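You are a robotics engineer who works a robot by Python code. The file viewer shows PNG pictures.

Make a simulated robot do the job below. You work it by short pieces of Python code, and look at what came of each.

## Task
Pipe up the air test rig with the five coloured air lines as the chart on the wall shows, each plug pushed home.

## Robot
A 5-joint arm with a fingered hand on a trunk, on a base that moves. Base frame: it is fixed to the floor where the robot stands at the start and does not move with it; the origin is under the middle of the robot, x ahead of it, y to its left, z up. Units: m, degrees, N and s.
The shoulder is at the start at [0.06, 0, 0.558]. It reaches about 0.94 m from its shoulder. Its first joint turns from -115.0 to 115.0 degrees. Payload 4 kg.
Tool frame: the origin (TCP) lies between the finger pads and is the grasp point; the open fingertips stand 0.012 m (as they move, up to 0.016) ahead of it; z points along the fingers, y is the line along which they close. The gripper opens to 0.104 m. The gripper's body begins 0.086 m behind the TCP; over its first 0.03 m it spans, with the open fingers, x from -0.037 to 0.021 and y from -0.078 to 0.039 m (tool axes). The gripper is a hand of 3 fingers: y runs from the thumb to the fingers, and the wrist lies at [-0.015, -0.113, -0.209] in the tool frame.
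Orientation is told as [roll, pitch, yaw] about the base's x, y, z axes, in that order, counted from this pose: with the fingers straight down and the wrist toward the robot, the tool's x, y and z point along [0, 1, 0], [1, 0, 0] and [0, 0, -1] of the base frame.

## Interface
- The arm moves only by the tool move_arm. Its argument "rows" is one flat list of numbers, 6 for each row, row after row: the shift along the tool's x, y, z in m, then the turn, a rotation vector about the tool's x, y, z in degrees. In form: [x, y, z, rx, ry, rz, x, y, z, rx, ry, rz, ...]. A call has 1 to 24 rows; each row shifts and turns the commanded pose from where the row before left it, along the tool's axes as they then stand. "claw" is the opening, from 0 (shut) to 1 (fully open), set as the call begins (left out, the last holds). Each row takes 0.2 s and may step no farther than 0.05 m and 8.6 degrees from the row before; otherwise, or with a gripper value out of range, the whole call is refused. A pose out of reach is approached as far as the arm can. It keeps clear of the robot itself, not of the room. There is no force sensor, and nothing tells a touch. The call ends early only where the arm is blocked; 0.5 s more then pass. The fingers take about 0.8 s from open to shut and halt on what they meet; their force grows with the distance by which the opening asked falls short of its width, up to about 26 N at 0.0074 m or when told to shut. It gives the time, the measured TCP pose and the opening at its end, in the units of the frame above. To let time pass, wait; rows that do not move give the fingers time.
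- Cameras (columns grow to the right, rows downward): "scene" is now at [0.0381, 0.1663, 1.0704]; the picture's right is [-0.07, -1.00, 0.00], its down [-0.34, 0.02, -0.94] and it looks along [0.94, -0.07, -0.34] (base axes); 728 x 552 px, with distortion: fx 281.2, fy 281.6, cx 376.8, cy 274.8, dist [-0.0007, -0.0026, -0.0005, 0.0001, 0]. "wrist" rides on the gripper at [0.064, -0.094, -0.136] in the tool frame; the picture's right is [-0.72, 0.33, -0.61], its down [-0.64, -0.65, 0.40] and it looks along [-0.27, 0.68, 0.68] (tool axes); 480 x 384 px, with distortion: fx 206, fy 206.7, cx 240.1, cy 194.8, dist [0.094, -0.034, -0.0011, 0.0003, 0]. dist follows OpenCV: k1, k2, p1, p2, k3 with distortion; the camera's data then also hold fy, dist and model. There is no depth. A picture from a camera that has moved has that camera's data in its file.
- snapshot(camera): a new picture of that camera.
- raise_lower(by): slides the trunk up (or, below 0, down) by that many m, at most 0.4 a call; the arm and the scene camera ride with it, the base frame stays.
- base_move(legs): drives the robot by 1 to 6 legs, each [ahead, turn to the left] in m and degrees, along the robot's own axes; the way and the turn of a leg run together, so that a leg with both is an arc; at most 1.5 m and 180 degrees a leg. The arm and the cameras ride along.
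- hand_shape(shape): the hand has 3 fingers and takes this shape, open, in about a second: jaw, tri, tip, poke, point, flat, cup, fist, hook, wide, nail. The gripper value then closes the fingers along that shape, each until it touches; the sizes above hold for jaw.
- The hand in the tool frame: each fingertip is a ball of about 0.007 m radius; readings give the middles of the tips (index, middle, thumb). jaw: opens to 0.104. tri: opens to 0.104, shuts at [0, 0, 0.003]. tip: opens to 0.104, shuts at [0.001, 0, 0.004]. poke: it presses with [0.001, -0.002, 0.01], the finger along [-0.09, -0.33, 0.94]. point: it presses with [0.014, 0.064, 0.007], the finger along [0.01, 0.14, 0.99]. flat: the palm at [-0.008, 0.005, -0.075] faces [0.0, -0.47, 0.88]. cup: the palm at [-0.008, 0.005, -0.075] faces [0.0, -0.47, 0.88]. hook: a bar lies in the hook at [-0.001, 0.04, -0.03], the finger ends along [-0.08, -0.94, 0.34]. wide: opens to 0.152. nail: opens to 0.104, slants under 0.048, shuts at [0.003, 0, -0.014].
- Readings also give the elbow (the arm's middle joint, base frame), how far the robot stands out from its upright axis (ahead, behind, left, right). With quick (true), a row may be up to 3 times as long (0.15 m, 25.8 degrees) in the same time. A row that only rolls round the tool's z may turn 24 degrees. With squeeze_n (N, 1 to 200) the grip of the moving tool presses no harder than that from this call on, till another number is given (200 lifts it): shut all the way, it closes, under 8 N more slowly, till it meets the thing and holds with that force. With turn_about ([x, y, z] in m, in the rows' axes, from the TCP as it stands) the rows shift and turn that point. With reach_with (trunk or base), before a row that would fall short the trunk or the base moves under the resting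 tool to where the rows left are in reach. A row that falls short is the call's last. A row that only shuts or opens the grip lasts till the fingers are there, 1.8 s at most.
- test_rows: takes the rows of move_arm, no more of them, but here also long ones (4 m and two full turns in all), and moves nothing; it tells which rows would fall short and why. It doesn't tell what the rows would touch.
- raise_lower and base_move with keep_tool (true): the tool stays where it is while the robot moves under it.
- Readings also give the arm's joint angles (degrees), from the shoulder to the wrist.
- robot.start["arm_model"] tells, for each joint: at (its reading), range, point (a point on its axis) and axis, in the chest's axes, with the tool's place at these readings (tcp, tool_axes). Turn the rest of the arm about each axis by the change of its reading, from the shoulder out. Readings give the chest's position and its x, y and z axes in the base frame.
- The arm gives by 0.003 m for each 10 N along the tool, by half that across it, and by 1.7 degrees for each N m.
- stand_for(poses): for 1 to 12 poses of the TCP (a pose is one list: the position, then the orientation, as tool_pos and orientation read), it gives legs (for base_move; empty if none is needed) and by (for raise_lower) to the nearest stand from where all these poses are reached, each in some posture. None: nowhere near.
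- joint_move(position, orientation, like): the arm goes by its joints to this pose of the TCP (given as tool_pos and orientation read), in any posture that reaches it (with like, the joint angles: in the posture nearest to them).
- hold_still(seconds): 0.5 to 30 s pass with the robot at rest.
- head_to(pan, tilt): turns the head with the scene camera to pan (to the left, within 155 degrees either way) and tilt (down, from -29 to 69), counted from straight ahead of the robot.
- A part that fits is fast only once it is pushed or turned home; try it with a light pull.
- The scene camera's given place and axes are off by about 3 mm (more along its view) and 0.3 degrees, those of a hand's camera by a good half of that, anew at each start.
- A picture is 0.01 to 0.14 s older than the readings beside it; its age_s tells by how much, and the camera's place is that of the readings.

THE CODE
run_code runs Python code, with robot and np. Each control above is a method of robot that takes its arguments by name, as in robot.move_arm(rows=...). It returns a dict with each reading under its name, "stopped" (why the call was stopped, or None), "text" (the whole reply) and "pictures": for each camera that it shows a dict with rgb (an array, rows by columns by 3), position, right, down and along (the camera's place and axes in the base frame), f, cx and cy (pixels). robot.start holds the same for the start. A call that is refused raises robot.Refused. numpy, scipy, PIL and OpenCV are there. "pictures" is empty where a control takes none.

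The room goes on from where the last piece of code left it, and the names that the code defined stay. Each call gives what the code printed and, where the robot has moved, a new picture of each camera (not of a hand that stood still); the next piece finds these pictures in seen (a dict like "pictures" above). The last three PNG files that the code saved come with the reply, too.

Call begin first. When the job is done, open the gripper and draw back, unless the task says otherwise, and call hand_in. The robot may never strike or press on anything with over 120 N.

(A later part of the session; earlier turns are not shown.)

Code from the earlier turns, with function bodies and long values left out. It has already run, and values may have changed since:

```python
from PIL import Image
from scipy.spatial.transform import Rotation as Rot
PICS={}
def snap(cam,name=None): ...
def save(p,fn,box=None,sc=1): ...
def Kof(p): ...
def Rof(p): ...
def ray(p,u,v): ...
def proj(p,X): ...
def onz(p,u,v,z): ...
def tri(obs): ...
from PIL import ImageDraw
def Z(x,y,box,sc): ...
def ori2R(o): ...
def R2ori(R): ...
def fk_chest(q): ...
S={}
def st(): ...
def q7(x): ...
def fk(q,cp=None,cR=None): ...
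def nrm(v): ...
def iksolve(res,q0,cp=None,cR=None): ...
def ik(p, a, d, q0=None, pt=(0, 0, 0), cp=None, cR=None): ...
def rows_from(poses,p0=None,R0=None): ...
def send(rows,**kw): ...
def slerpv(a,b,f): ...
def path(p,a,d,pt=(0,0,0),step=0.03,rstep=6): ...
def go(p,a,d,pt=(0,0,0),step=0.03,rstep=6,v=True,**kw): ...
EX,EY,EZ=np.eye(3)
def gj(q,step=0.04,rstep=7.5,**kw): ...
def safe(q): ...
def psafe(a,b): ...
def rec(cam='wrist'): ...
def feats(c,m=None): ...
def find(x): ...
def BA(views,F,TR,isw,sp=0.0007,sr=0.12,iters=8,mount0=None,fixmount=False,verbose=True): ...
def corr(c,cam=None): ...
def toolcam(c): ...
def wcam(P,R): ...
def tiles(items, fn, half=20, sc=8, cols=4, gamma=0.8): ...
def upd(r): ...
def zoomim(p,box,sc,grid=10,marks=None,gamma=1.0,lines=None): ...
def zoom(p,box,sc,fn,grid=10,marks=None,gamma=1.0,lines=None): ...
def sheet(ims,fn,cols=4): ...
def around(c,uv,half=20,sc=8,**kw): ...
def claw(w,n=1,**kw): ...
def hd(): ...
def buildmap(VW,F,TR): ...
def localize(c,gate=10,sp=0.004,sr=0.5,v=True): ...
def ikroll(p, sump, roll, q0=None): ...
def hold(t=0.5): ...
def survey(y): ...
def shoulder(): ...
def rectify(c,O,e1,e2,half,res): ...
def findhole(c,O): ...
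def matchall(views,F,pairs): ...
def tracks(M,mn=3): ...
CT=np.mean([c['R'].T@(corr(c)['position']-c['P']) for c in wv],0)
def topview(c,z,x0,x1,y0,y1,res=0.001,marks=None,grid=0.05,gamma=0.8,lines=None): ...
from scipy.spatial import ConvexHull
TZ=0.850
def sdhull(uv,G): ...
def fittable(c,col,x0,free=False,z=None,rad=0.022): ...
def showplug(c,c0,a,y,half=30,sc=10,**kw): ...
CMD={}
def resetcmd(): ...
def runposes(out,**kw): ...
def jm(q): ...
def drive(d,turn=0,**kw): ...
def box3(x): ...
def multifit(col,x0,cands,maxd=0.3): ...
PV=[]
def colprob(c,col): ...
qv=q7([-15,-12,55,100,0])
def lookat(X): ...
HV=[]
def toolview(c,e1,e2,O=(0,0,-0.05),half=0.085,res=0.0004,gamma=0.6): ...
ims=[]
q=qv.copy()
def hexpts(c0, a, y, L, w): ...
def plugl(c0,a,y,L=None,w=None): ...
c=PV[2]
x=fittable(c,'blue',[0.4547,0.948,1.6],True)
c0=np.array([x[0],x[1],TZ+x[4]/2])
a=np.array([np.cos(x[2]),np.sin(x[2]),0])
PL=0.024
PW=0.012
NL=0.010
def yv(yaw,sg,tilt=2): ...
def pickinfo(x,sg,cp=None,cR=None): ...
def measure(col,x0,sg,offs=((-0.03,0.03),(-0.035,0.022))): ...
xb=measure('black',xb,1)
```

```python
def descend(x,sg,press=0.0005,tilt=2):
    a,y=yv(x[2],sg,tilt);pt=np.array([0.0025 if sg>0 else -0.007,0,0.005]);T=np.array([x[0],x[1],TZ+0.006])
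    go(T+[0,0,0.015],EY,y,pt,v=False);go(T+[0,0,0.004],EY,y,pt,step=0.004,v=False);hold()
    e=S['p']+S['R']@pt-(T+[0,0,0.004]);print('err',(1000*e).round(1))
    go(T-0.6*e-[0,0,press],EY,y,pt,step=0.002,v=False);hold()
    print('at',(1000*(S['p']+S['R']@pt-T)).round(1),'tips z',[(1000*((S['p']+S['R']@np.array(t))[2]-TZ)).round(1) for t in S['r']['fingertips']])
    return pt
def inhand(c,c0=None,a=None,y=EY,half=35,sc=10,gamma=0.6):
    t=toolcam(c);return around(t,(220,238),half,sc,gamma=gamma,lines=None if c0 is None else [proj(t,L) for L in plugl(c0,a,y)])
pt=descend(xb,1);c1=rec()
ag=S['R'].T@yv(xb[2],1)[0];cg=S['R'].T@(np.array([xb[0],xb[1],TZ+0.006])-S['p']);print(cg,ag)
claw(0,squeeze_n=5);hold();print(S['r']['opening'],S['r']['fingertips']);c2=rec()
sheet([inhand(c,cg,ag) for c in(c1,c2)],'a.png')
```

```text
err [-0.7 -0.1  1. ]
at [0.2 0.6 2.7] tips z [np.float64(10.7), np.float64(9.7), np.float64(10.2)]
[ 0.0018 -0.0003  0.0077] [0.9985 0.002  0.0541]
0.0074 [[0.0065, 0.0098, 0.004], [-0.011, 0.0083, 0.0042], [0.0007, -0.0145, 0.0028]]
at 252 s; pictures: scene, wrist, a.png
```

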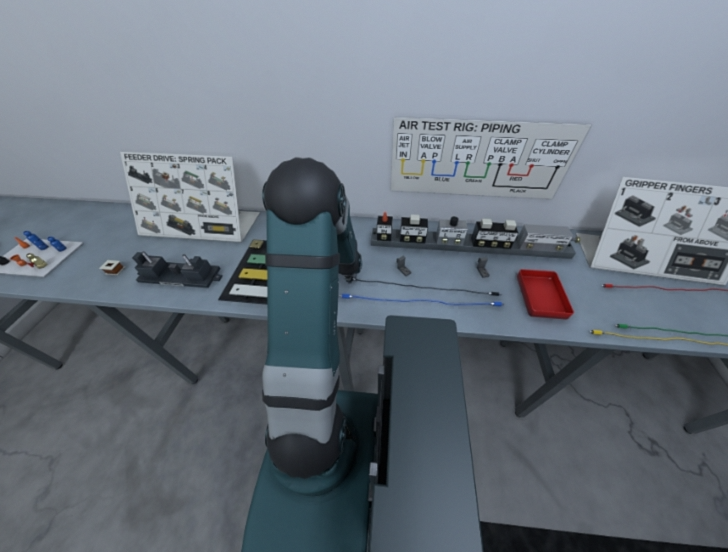

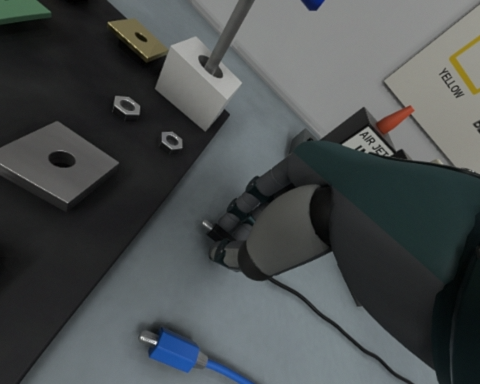

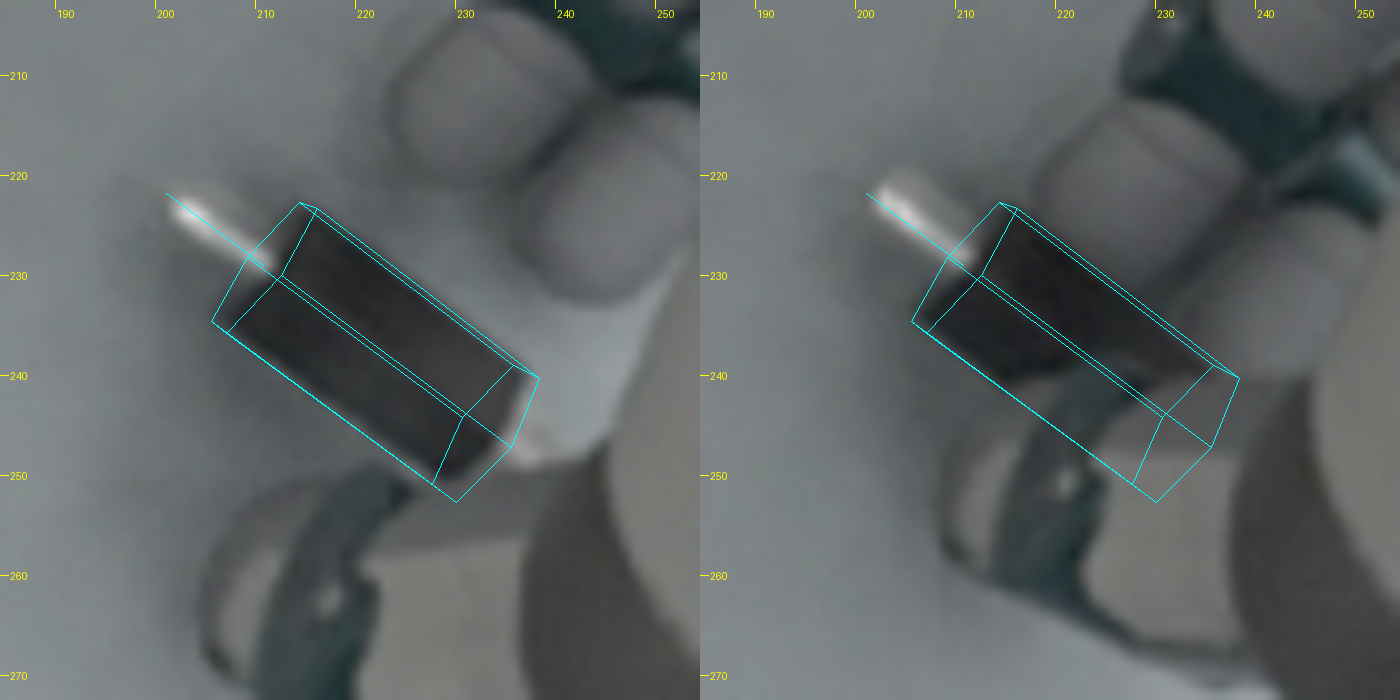

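```python
claw(0.026);hold()
def nudge(d,n=1,**kw):
    d=np.array(d,float);p0=CMD['p'].copy();return runposes([(p0+d*(i+1)/n,CMD['R']) for i in range(n)],**kw)
def zrep():
    hold();c=corr(rec());tp=c['position']-S['R']@CT
    print('cmd z %.1f read %.1f cam %.1f'%(1000*(CMD['p'][2]-TZ),1000*(S['p'][2]-TZ),1000*(tp[2]-TZ)),'dxy',(1000*(S['p']-CMD['p']))[:2].round(1),'rot',np.degrees(Rot.from_matrix(S['R']@CMD['R'].T).as_rotvec()).round(1),S['r']['fingertips'])
zrep()
for dz in (0.003,0.003,0.003,-0.002,-0.002,-0.002,-0.002,-0.002):
    nudge([0,0,dz]);zrep()
```

```text
cmd z 9.7 read 12.4 cam 12.7 dxy [1.2 0.8] rot [-0.2  0.1 -0.1] [[0.0066, 0.0197, 0.0036], [-0.0114, 0.0193, 0.0034], [0.0002, -0.0198, 0.0031]]
cmd z 12.7 read 13.2 cam 13.5 dxy [ 1.  -1.1] rot [-0.2  0.2 -0.1] [[0.0066, 0.0197, 0.0036], [-0.0114, 0.0193, 0.0034], [0.0001, -0.0227, 0.0027]]
cmd z 15.7 read 14.8 cam 14.9 dxy [ 0.4 -0.4] rot [-0.2  0.1 -0.1] [[0.0066, 0.0197, 0.0036], [-0.0114, 0.0193, 0.0034], [0.0007, -0.0209, 0.003]]
cmd z 18.7 read 18.5 cam 18.8 dxy [ 1.2 -0.5] rot [-0.2  0.1 -0.1] [[0.0066, 0.0197, 0.0036], [-0.0114, 0.0193, 0.0034], [0.0007, -0.0209, 0.003]]
cmd z 16.7 read 17.4 cam 17.5 dxy [0.2 0.6] rot [-0.2  0.1 -0.1] [[0.0066, 0.0197, 0.0036], [-0.0114, 0.0193, 0.0034], [0.0007, -0.0209, 0.003]]
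cmd z 14.7 read 13.2 cam 14.2 dxy [ 0.3 -0.2] rot [-0.2  0.1 -0.1] [[0.0066, 0.0197, 0.0036], [-0.0114, 0.0193, 0.0034], [0.0007, -0.0209, 0.003]]
cmd z 12.7 read 12.8 cam 13.0 dxy [ 1.5 -0.4] rot [-0.2  0.1 -0.1] [[0.0066, 0.0197, 0.0036], [-0.0114, 0.0193, 0.0034], [0.0007, -0.0209, 0.003]]
cmd z 10.7 read 13.8 cam 12.7 dxy [ 0.4 -0.6] rot [-0.2  0.3  0. ] [[0.0066, 0.0197, 0.0036], [-0.0114, 0.0193, 0.0034], [-0.0001, -0.0212, 0.0033]]
cmd z 8.7 read 12.4 cam 11.3 dxy [0.4 1.1] rot [-0.3  0.1  0. ] [[0.0066, 0.0197, 0.0036], [-0.0114, 0.0193, 0.0034], [-0.0012, -0.0208, 0.0019]]
at 264 s; pictures: scene, wrist
```

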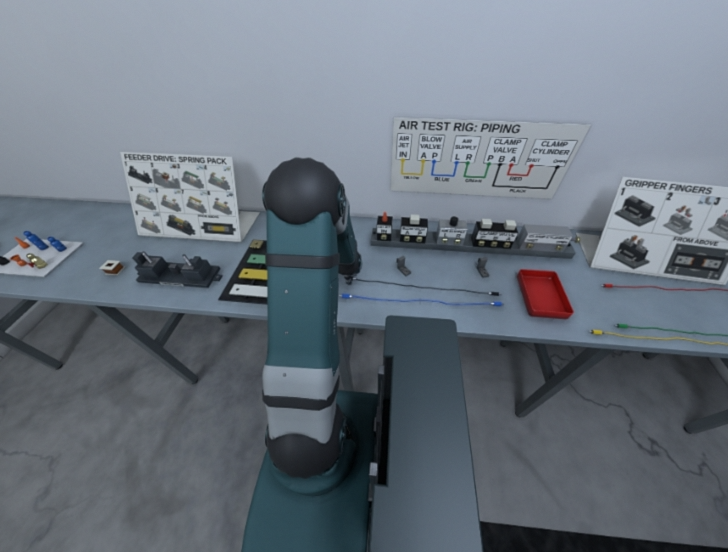

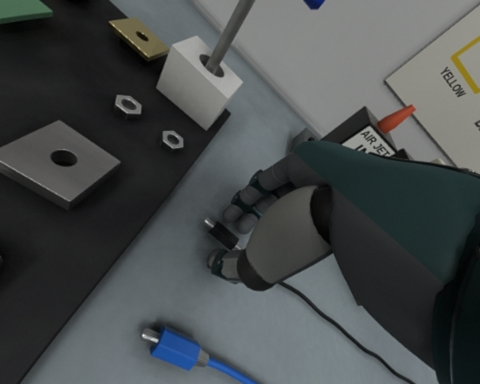

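```python
nudge([0,0,0.008],2)
def descend(x,sg,press=0.001,tilt=-1):
    a,y=yv(x[2],sg,tilt);pt=np.array([0.0025 if sg>0 else -0.007,0,0.005]);T=np.array([x[0],x[1],TZ+0.006])
    go(T+[0,0,0.015],EY,y,pt,v=False);go(T+[0,0,0.005],EY,y,pt,step=0.004,v=False);hold()
    e=S['p']+S['R']@pt-(T+[0,0,0.005]);print('err',(1000*e).round(1))
    go(T-0.5*e-[0,0,press],EY,y,pt,step=0.002,v=False);hold()
    print('at',(1000*(S['p']+S['R']@pt-T)).round(1),'tips z',[float((1000*((S['p']+S['R']@np.array(t))[2]-TZ)).round(1)) for t in S['r']['fingertips']])
    return pt
pt=descend(xb,1);c1=rec()
ag=S['R'].T@yv(xb[2],1)[0];cg=S['R'].T@(np.array([xb[0],xb[1],TZ+0.006])-S['p']);print(cg,ag)
claw(0,squeeze_n=5);hold();print(S['r']['opening'],S['r']['fingertips']);c2=rec()
claw(0,squeeze_n=200);hold();print(S['r']['opening'],S['r']['fingertips']);c3=rec()
nudge([0,0,0.03],5);hold();print(S['r']['opening'],S['r']['fingertips']);c4=rec()
sheet([inhand(c,cg,ag,half=30,sc=8) for c in(c1,c2,c3,c4)],'a.png')
```

```text
err [ 0.3  0.2 -0.2]
at [0.4 0.5 0.9] tips z [8.3, 8.3, 8.9]
[ 0.002  -0.0004  0.0059] [0.9986 0.002  0.0523]
0.0051 [[0.0057, 0.0112, 0.0054], [-0.0105, 0.011, 0.0035], [0.0003, -0.013, 0.0042]]
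0.0052 [[0.0068, 0.0101, 0.0032], [-0.0118, 0.0098, 0.0028], [0.0003, -0.0107, 0.0021]]
0.0019 [[0.0087, 0.007, 0.0038], [-0.0116, 0.0105, 0.0033], [-0.0036, -0.0103, 0.0036]]
at 273 s; pictures: scene, wrist, a.png
```

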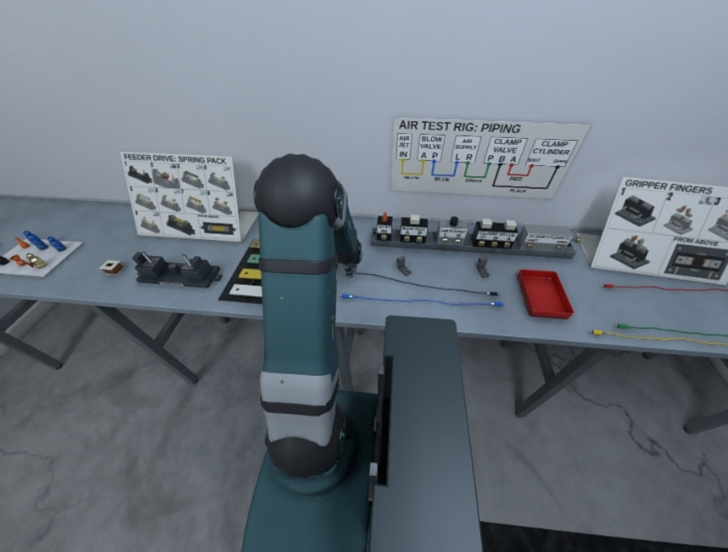

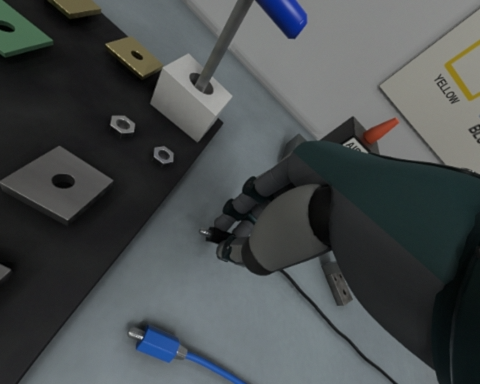

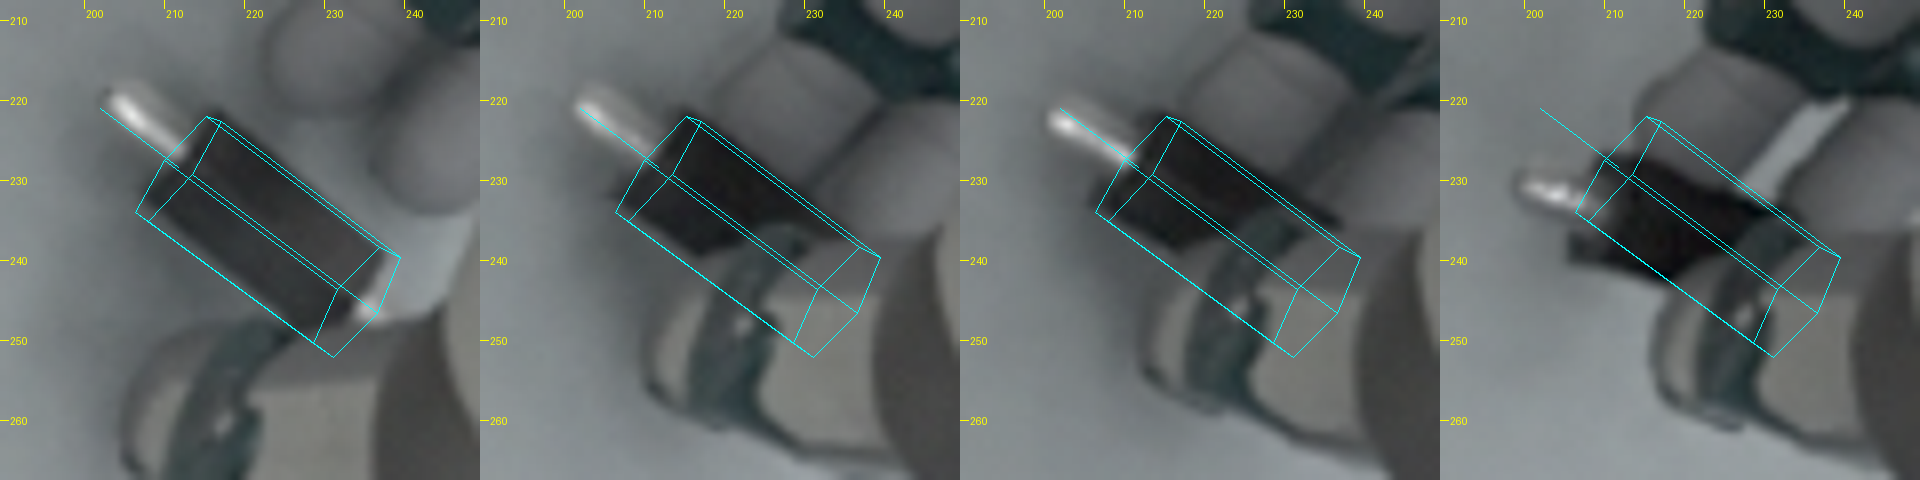

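```python
nudge([0,0,-0.025],5);hold(1.5);print(S['r']['opening'],S['r']['fingertips']);c5=rec()
nudge([0,0,-0.003],2)
claw(0.012);claw(0.028);nudge([0,0,0.02],2)
xb=measure('black',xb,1)
inhand(c5,cg,ag).save('b.png')
```

```text
0.0017 [[0.0043, 0.0074, 0.0045], [-0.0112, 0.0109, 0.004], [-0.0054, -0.0095, 0.0027]]
fit [0.5325 0.9507] 99.6 read err [1.6 0.2 0.3]
fit [0.5315 0.9521] 99.4 read err [ 0.8 -1.3  0.8]
at 283 s; pictures: scene, wrist, a.png, b.png
```

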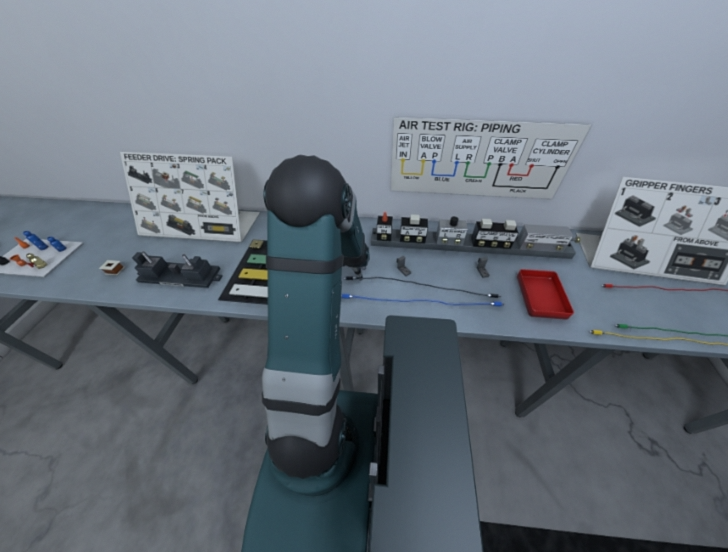

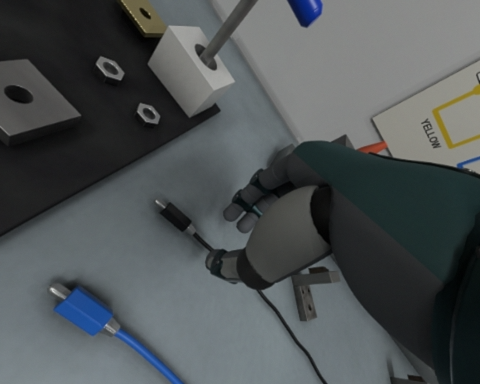

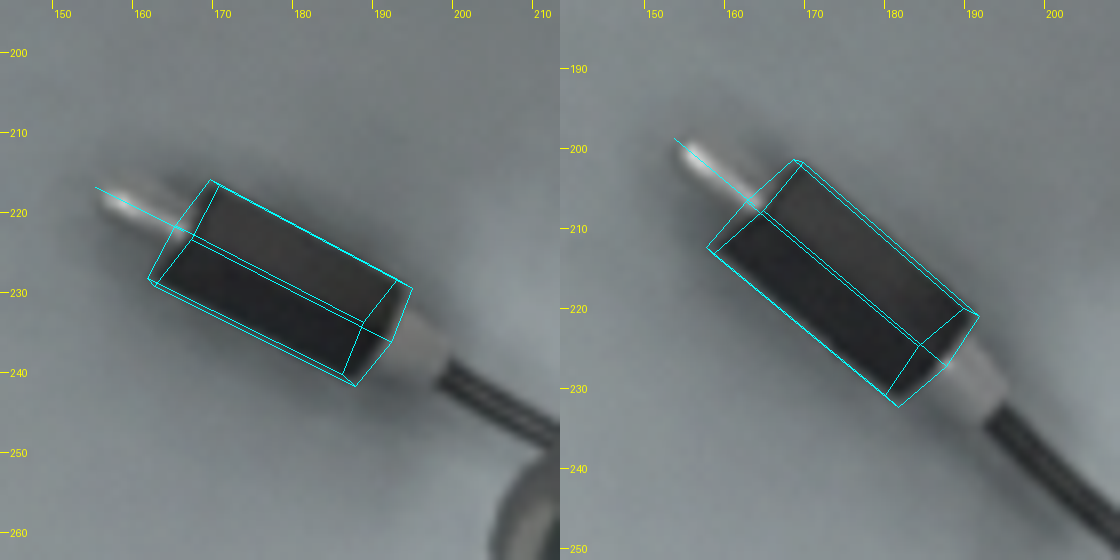

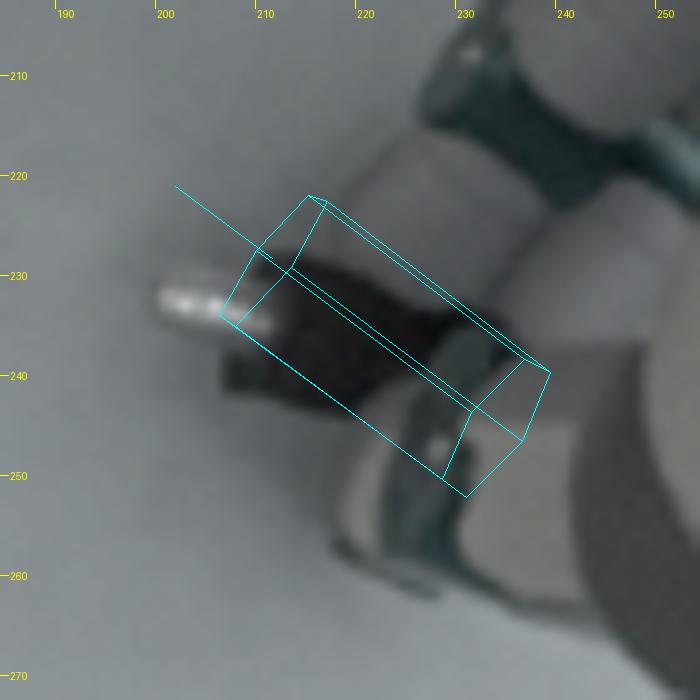

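```python
nudge([0,0,0.05],2)
ims=[]
for sh in ('tri','tip','nail','jaw'):
    upd(robot.hand_shape(shape=sh))
    for w in (0.028,0.010):
        claw(w,squeeze_n=200);hold();print(sh,w,S['r']['opening'],S['r']['fingertips'])
    ims.append(zoomim(rec(),(180,150,340,310),3,20,gamma=0.6))
sheet(ims,'a.png')
claw(0.028)
def basefor(x,sg,t=3):
    h=S['cR'][:,0].copy();h[2]=0;ds=np.arange(-1.2,1.2,0.02);sh=shoulder();best=None
    az=x[2]-sg*np.pi/2+sg*np.radians(t*1.33+2)
    u=np.array([np.cos(az),np.sin(az)]);d,rad=np.linalg.solve(np.c_[h[:2],u],x[:2]-sh[:2])
    for _ in range(3):
        t0=pickinfo(x,sg,S['cp']+h*d)[2];t1=pickinfo(x,sg,S['cp']+h*(d+0.01))[2];d+=0.01*(t-t0)/(t1-t0)
    return d,pickinfo(x,sg,S['cp']+h*d)
print(basefor(xb,1))
```

```text
tri 0.028 0.0286 [[0.0091, 0.0212, 0.005], [-0.0085, 0.0214, 0.0031], [-0.0001, -0.0219, 0.003]]
tri 0.01 0.0088 [[0.0087, 0.0123, 0.004], [-0.0086, 0.0115, 0.0041], [-0.0005, -0.0132, 0.0028]]
tip 0.028 0.0277 [[0.0006, 0.0208, 0.004], [-0.0084, -0.0038, -0.0474], [-0.0005, -0.0226, 0.0024]]
tip 0.01 0.0075 [[0.0019, 0.0116, 0.0042], [-0.0084, -0.0037, -0.047], [-0.0002, -0.0137, 0.0032]]
nail 0.028 0.0277 [[0.0016, 0.0211, -0.0133], [-0.0084, -0.0037, -0.047], [0.0018, -0.0218, -0.0155]]
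nail 0.01 0.0096 [[0.0036, 0.0114, -0.0138], [-0.0092, -0.0042, -0.0471], [0.0024, -0.0132, -0.0153]]
jaw 0.028 0.0275 [[0.0059, 0.0213, 0.0035], [-0.0111, 0.0198, 0.0037], [0.0001, -0.0207, 0.0026]]
jaw 0.01 0.0101 [[0.0062, 0.0122, 0.0037], [-0.0113, 0.012, 0.0042], [0.0001, -0.0125, 0.0035]]
(np.float64(-0.07910019047184526), (array([ 80.4127,  31.8178,   0.    , 120.9042,   0.    , -12.1088,   4.3486]), 2.0325639791350406e-12, np.float64(3.0000000003135714)))
at 305 s; pictures: scene, wrist, a.png
```

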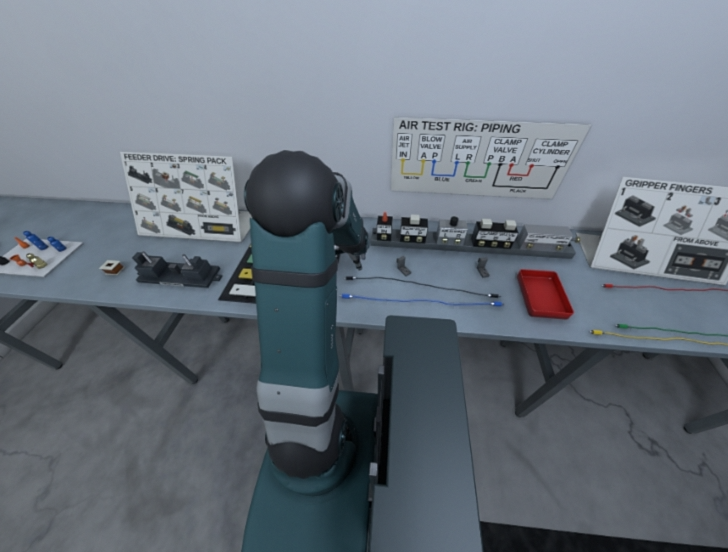

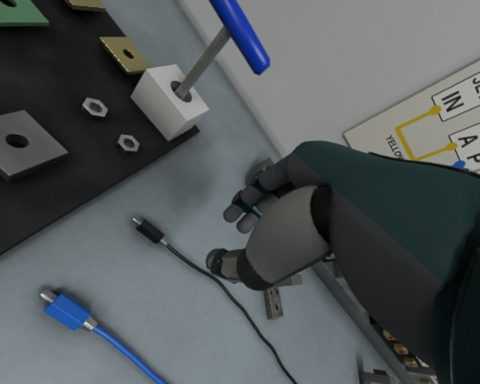

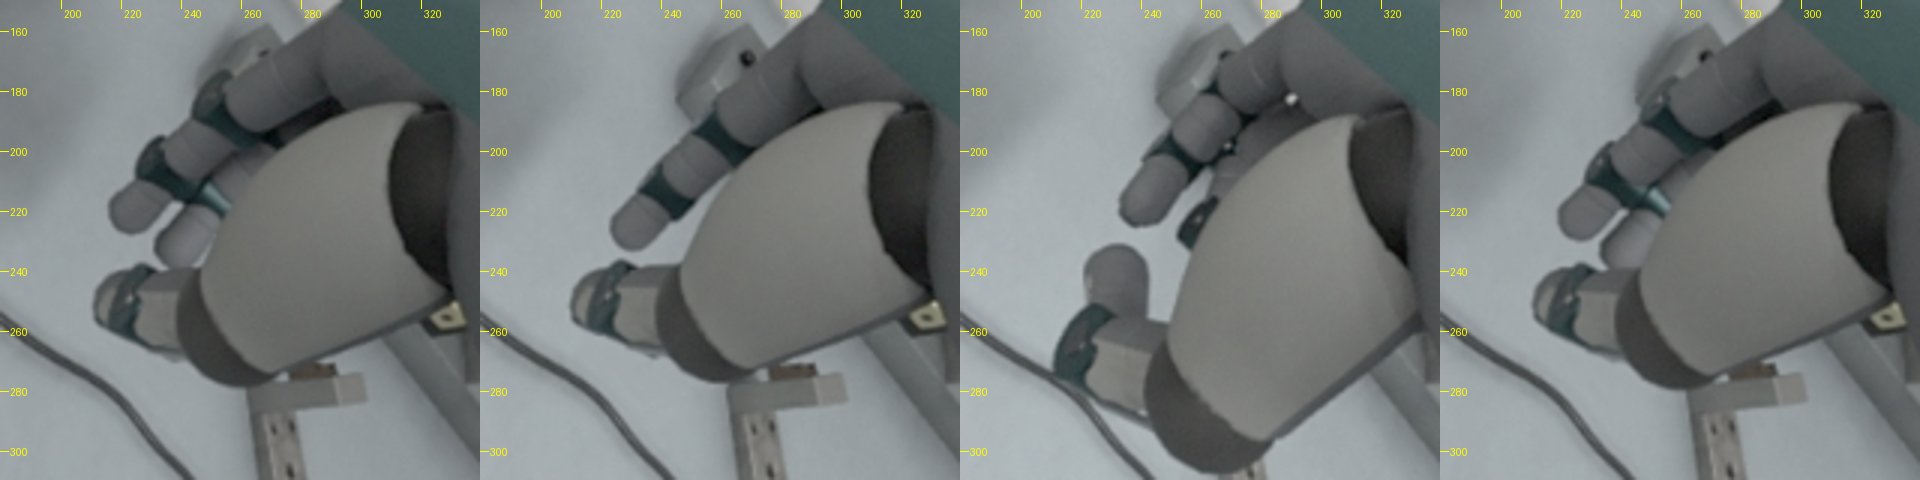

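```python
upd(robot.hand_shape(shape='tri'));claw(0.028)
drive(-0.079)
GP=np.array([0.001,0,0.005])
def descend(x,sg,press=0.001,tilt=-1,gx=0.001):
    a,y=yv(x[2],sg,tilt);pt=np.array([gx*sg,0,0.005]);T=np.array([x[0],x[1],TZ+0.006])
    go(T+[0,0,0.015],EY,y,pt,v=False);go(T+[0,0,0.005],EY,y,pt,step=0.004,v=False);hold()
    e=S['p']+S['R']@pt-(T+[0,0,0.005]);print('err',(1000*e).round(1))
    go(T-0.5*e-[0,0,press],EY,y,pt,step=0.002,v=False);hold()
    print('at',(1000*(S['p']+S['R']@pt-T)).round(1),'tips z',[float((1000*((S['p']+S['R']@np.array(t))[2]-TZ)).round(1)) for t in S['r']['fingertips']])
    G['a']=S['R'].T@a;G['c']=S['R'].T@(T-S['p']);print('plug in tool',G['c'],G['a'])
G={}
def tips(): print('open',S['r']['opening'],(1000*np.array(S['r']['fingertips'])).round(1).tolist())
jm(ik([0.535,0.925,0.90],EY,yv(xb[2],1)[1])[0])
xb=measure('black',xb,1)
descend(xb,1);cs=[rec()]
claw(0,squeeze_n=5);hold();tips();cs.append(rec())
claw(0,squeeze_n=10);hold();nudge([0,0,0.008],4);hold(1.5);tips();cs.append(rec())
for f in (14,18,24):
    claw(0,squeeze_n=f);hold(2);tips();cs.append(rec())
sheet([inhand(c,G['c'],G['a'],half=30,sc=8) for c in cs],'a.png',3)
```

```text
fit [0.5326 0.9531] 100.0 read err [ 0.7 -1.1  0.7]
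fit [0.5342 0.9531] 99.6 read err [0.6 0.8 1.5]
err [ 0.7 -0.7  0.2]
at [ 0.4 -0.3  1.4] tips z [8.5, 7.8, 10.3]
plug in tool [ 0.0013 -0.0004  0.0064] [ 0.999  -0.0001  0.0454]
open 0.0098 [[9.0, 11.4, 3.9], [-9.4, 11.3, 3.4], [-0.6, -13.3, 3.7]]
open 0.0077 [[9.0, 11.4, 3.9], [-9.1, 10.9, 4.1], [-0.6, -13.3, 3.7]]
open 0.0086 [[9.1, 10.2, 3.8], [-9.2, 10.2, 2.4], [0.4, -13.3, 3.2]]
open 0.0074 [[9.0, 9.4, 4.2], [-9.7, 10.8, 3.7], [1.4, -12.5, 2.9]]
open 0.0061 [[9.4, 9.3, 4.3], [-6.9, 10.2, 2.0], [0.8, -11.6, 2.6]]
at 331 s; pictures: scene, wrist, a.png
```

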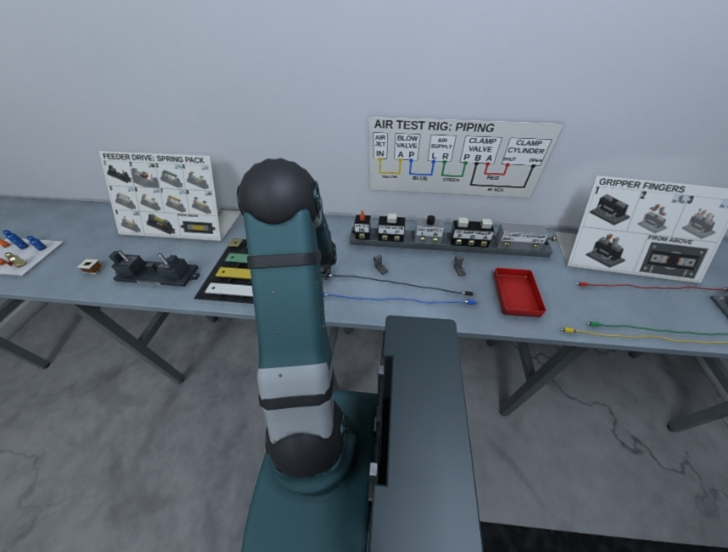

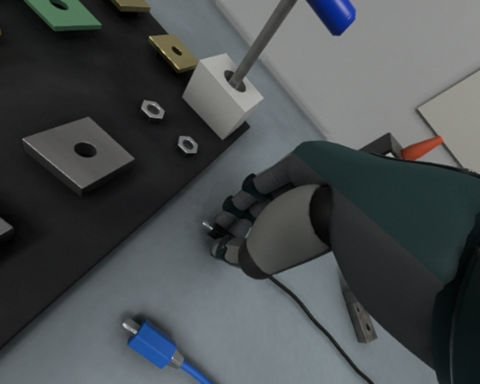

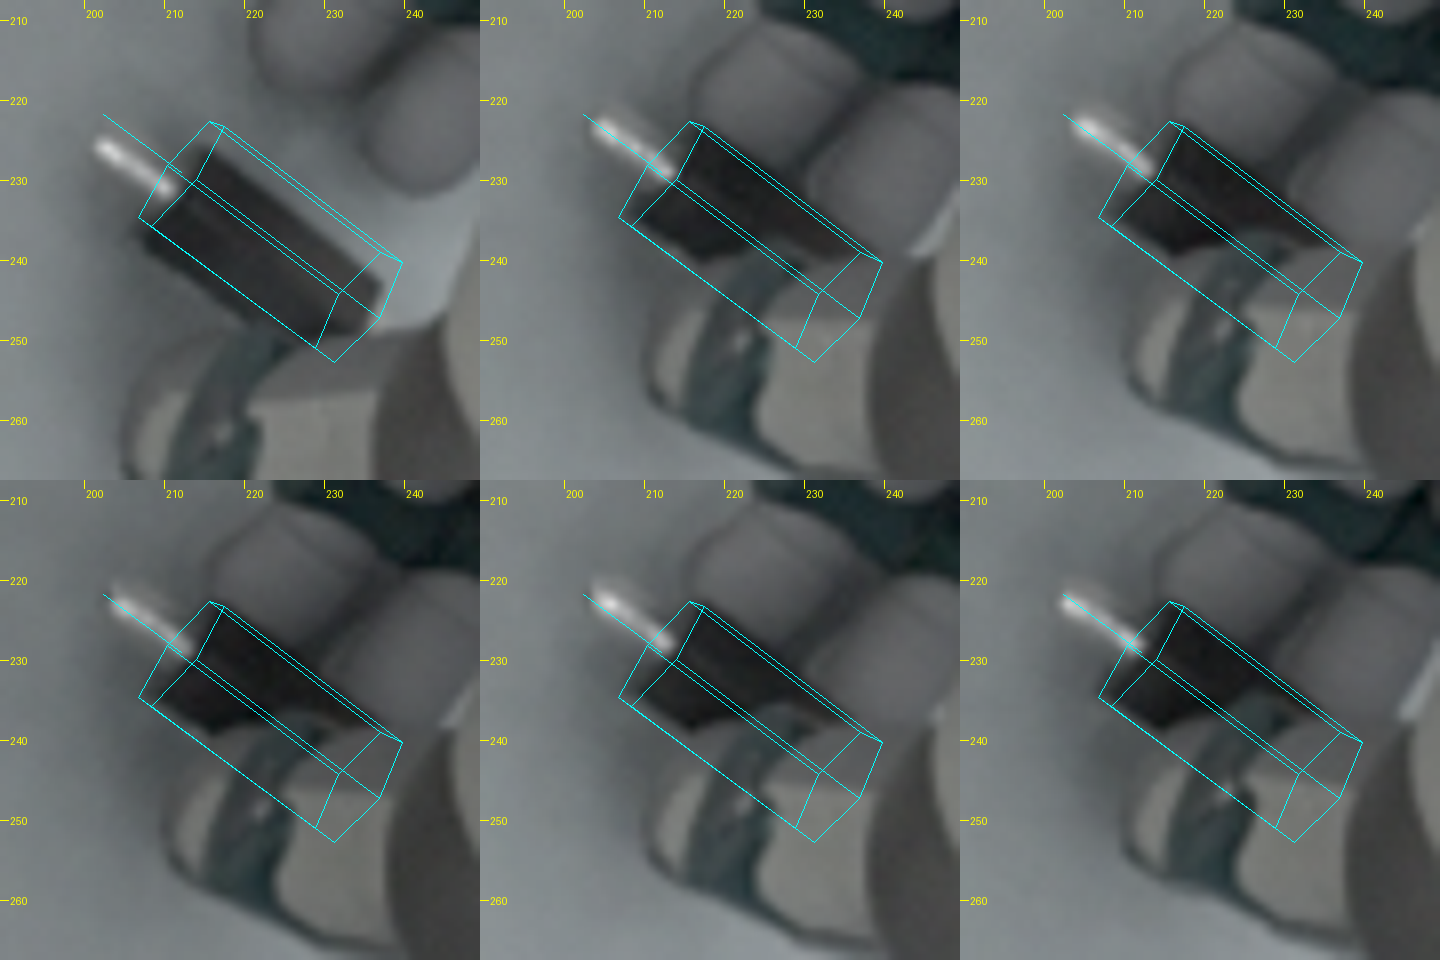

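```python
G['c']=np.array([0.0013,0.0,0.0060])
def dirv(deg): return np.array([np.cos(np.radians(deg)),np.sin(np.radians(deg)),0])
def carry(p,deg,**kw): return go(p,G['a'],dirv(deg),G['c'],**kw)
carry([0.533,0.935,0.92],100,step=0.015)
carry([0.54,0.86,0.98],50,step=0.02)
carry([0.545,0.76,0.99],10,step=0.02)
hold();tips();inhand(rec(),G['c'],G['a'],half=30,sc=8).save('a.png')
def sceneview(fn='b.png',X=(0.58,0.6,0.87),hw=130,hh=80,sc=5):
    c=corr(snap('scene'));u,v=proj(c,X).round().astype(int);zoomim(c,(u-hw,v-hh,u+hw,v+hh),sc,20,gamma=0.8).save(fn);return c
sceneview();
```

```text
Traceback (most recent call last):
  File "code40", line 5, in <module>
    carry([0.533,0.935,0.92],100,step=0.015)
    ~~~~~^^^^^^^^^^^^^^^^^^^^^^^^^^^^^^^^^^^
  File "code40", line 4, in carry
    def carry(p,deg,**kw): return go(p,G['a'],dirv(deg),G['c'],**kw)
                                  ~~^^^^^^^^^^^^^^^^^^^^^^^^^^^^^^^^
  File "code9", line 35, in go
    if worst>5e-4 or not ok: raise Exception(f'unreachable {worst} {ok} {out[-1][2]}')
                             ^^^^^^^^^^^^^^^^^^^^^^^^^^^^^^^^^^^^^^^^^^^^^^^^^^^^^^^^^
Exception: unreachable 0.0014760294126029611 True [ 81.6554  40.3259   0.     138.7824   0.     -84.9229   1.4177]
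at 331 s; pictures: none, as the robot has not moved
```

```python
def gor(p,sump,roll,step=0.02,rstep=6,**kw):
    p=np.array(p,float);p0=CMD['p'].copy();q=S['q'].copy();s0=q[1]+q[3]+q[5];r0=q[6]
    n=max(1,int(np.ceil(max(np.linalg.norm(p-p0)/step,np.hypot(sump-s0,roll-r0)/rstep))))
    while True:
        out=[];q=S['q'].copy();ok=True;pp,RR=CMD['p'],CMD['R']
        for i in range(1,n+1):
            f=i/n;q,e=ikroll(p0+(p-p0)*f,s0+(sump-s0)*f,r0+(roll-r0)*f,q)
            if e>5e-4 or abs(q[5])>114: raise Exception(f'unreachable {f} {q} {e}')
            P,R,_=fk(q);out.append((P,R,q))
            if np.linalg.norm(P-pp)>0.048 or np.degrees(Rot.from_matrix(RR.T@R).magnitude())>8.3: ok=False
            pp,RR=P,R
        if ok: break
        n=int(n*1.3)+1
        if n>200: raise Exception('too many')
    return runposes(out,**kw)
def sceneview(fn='b.png',X=(0.58,0.6,0.87),hw=130,hh=80,sc=5):
    c=corr(snap('scene'));u,v=proj(c,X).round().astype(int);zoomim(c,(u-hw,v-hh,u+hw,v+hh),sc,20,gamma=0.8).save(fn);return c
gor([0.533,0.935,0.925],148,5,step=0.015)
gor([0.54,0.86,0.98],165,45)
gor([0.545,0.76,0.99],177,80)
hold();tips();st();inhand(rec(),G['c'],G['a'],half=30,sc=8).save('a.png')
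sceneview();
```

```text
open 0.0061 [[8.2, 8.5, 3.9], [-10.0, 10.2, 3.7], [-2.1, -11.0, 1.6]]
t 336.9 p [0.5454 0.7613 0.991 ] ori [3.2, 36.4, -87.6] q [103.1  26.5  95.4  55.2  79.6] open 0.0061 base [0.0193, 0.7508, 93.2] chest [0.024  0.7534 1.0986]
at 337 s; pictures: scene, wrist, a.png, b.png
```

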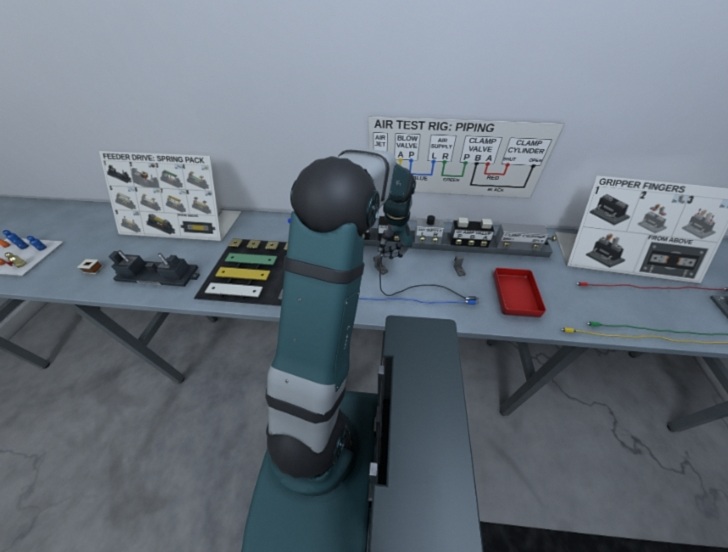

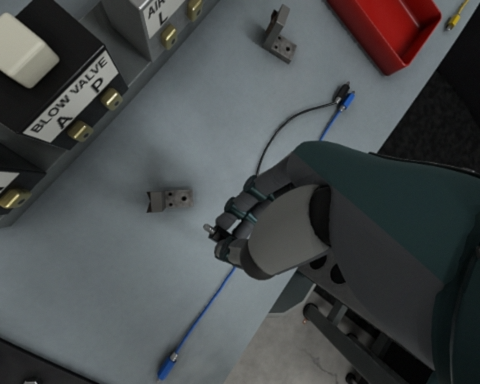

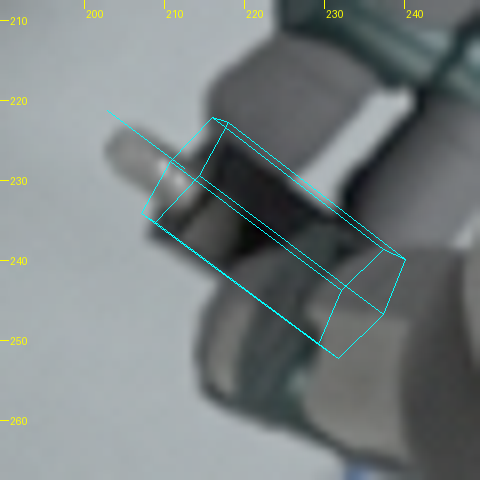

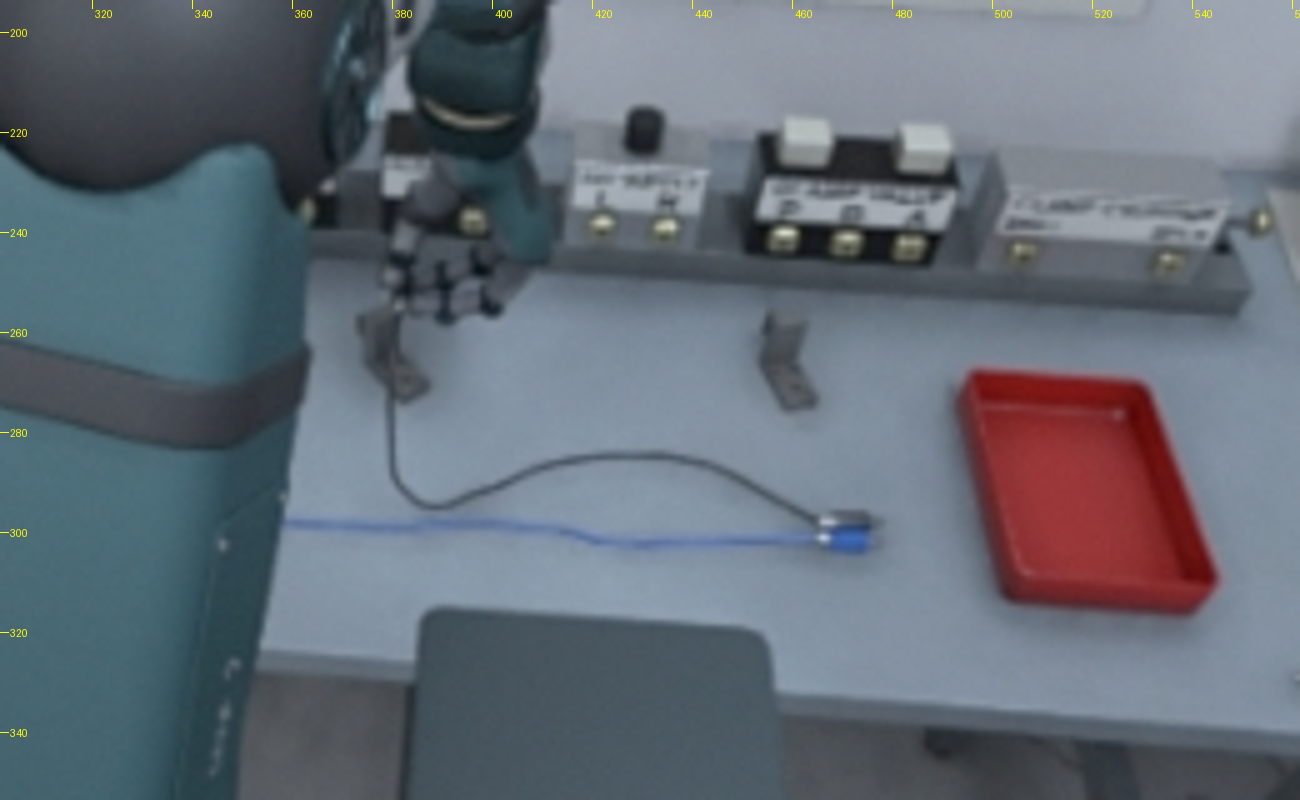

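```python
def capsule(cam,c0,a):
    a=nrm(a);out=[];p0=c0+a*PL/2;p1=c0+a*(PL/2+NL-0.003);v=nrm(p1-cam['position']);s=nrm(np.cross(a,v));f=np.cross(v,s)
    f=f*np.sign(f@a)
    return np.array([p0+s*0.003]+[p1+0.003*(s*np.cos(t)+f*np.sin(t)) for t in np.linspace(0,np.pi,9)]+[p0-s*0.003])
def inhand(c,c0=None,a=None,y=EY,half=22,sc=14,gamma=0.6,ctr=(216,232)):
    t=toolcam(c);L=None
    if c0 is not None:
        H=hexpts(np.array(c0),a,np.array(y),PL,PW);uv=proj(t,H);h=ConvexHull(uv).vertices
        L=[uv[list(h)+[h[0]]],proj(t,capsule(t,np.array(c0),a))]
    return around(t,ctr,half,sc,gamma=gamma,lines=L,grid=5)
c6=rec();hold(3);c7=rec();tips()
sheet([inhand(cs[-1]),inhand(c6),inhand(c7),inhand(cs[-1],G['c'],G['a']),inhand(c6,G['c'],G['a']),inhand(c7,G['c']+[-0.0005,-0.002,0],nrm([1,-0.1,0]))],'a.png',3)
```

```text
open 0.0061 [[6.5, 10.5, 3.8], [-8.1, 8.8, 2.6], [-0.8, -11.0, 2.9]]
at 340 s; pictures: scene, wrist, a.png
```

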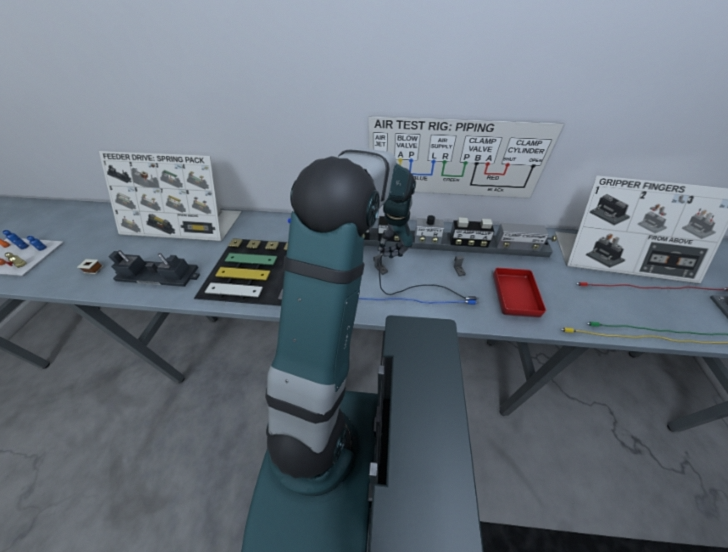

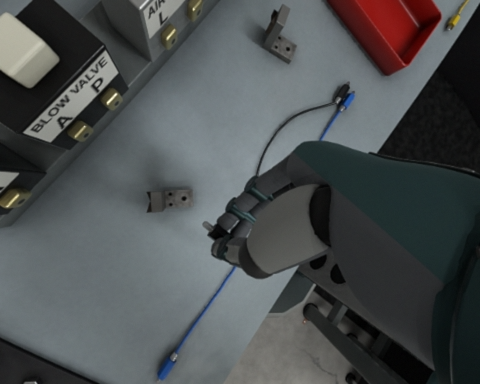

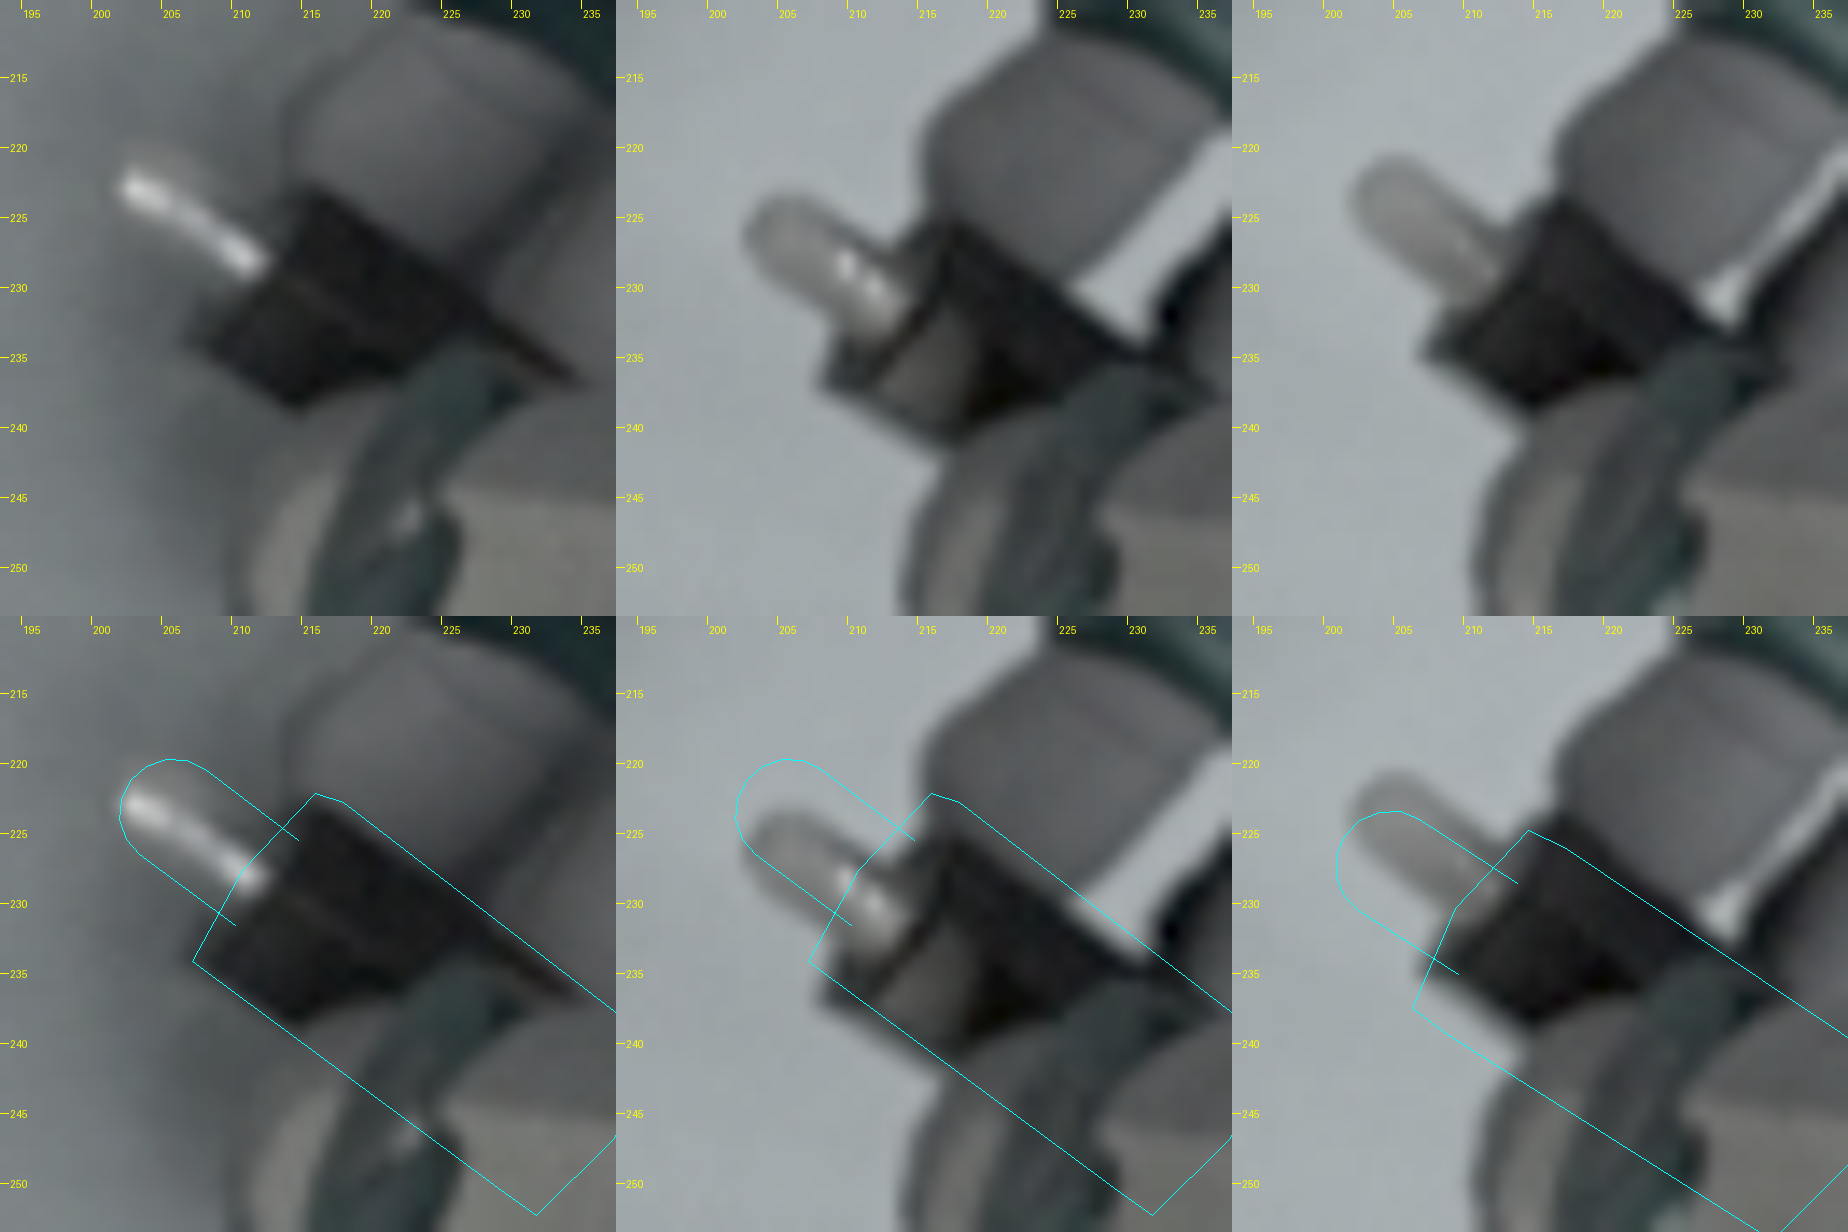

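```python
def burst(n=8,dt=0.0,fn='a.png'):
    out=[]
    for i in range(n):
        if dt: hold(dt)
        r=robot.snapshot(camera='wrist');out.append(r['pictures']['wrist']);print(r.get('time'),r.get('opening'),r.get('fingertips'))
    sheet([inhand(c,half=20,sc=8) for c in out],fn,4);return out
bs=burst(8,0.5)
```

```text
None None None
None None None
None None None
None None None
None None None
None None None
None None None
None None None
at 344 s; pictures: scene, wrist, a.png
```

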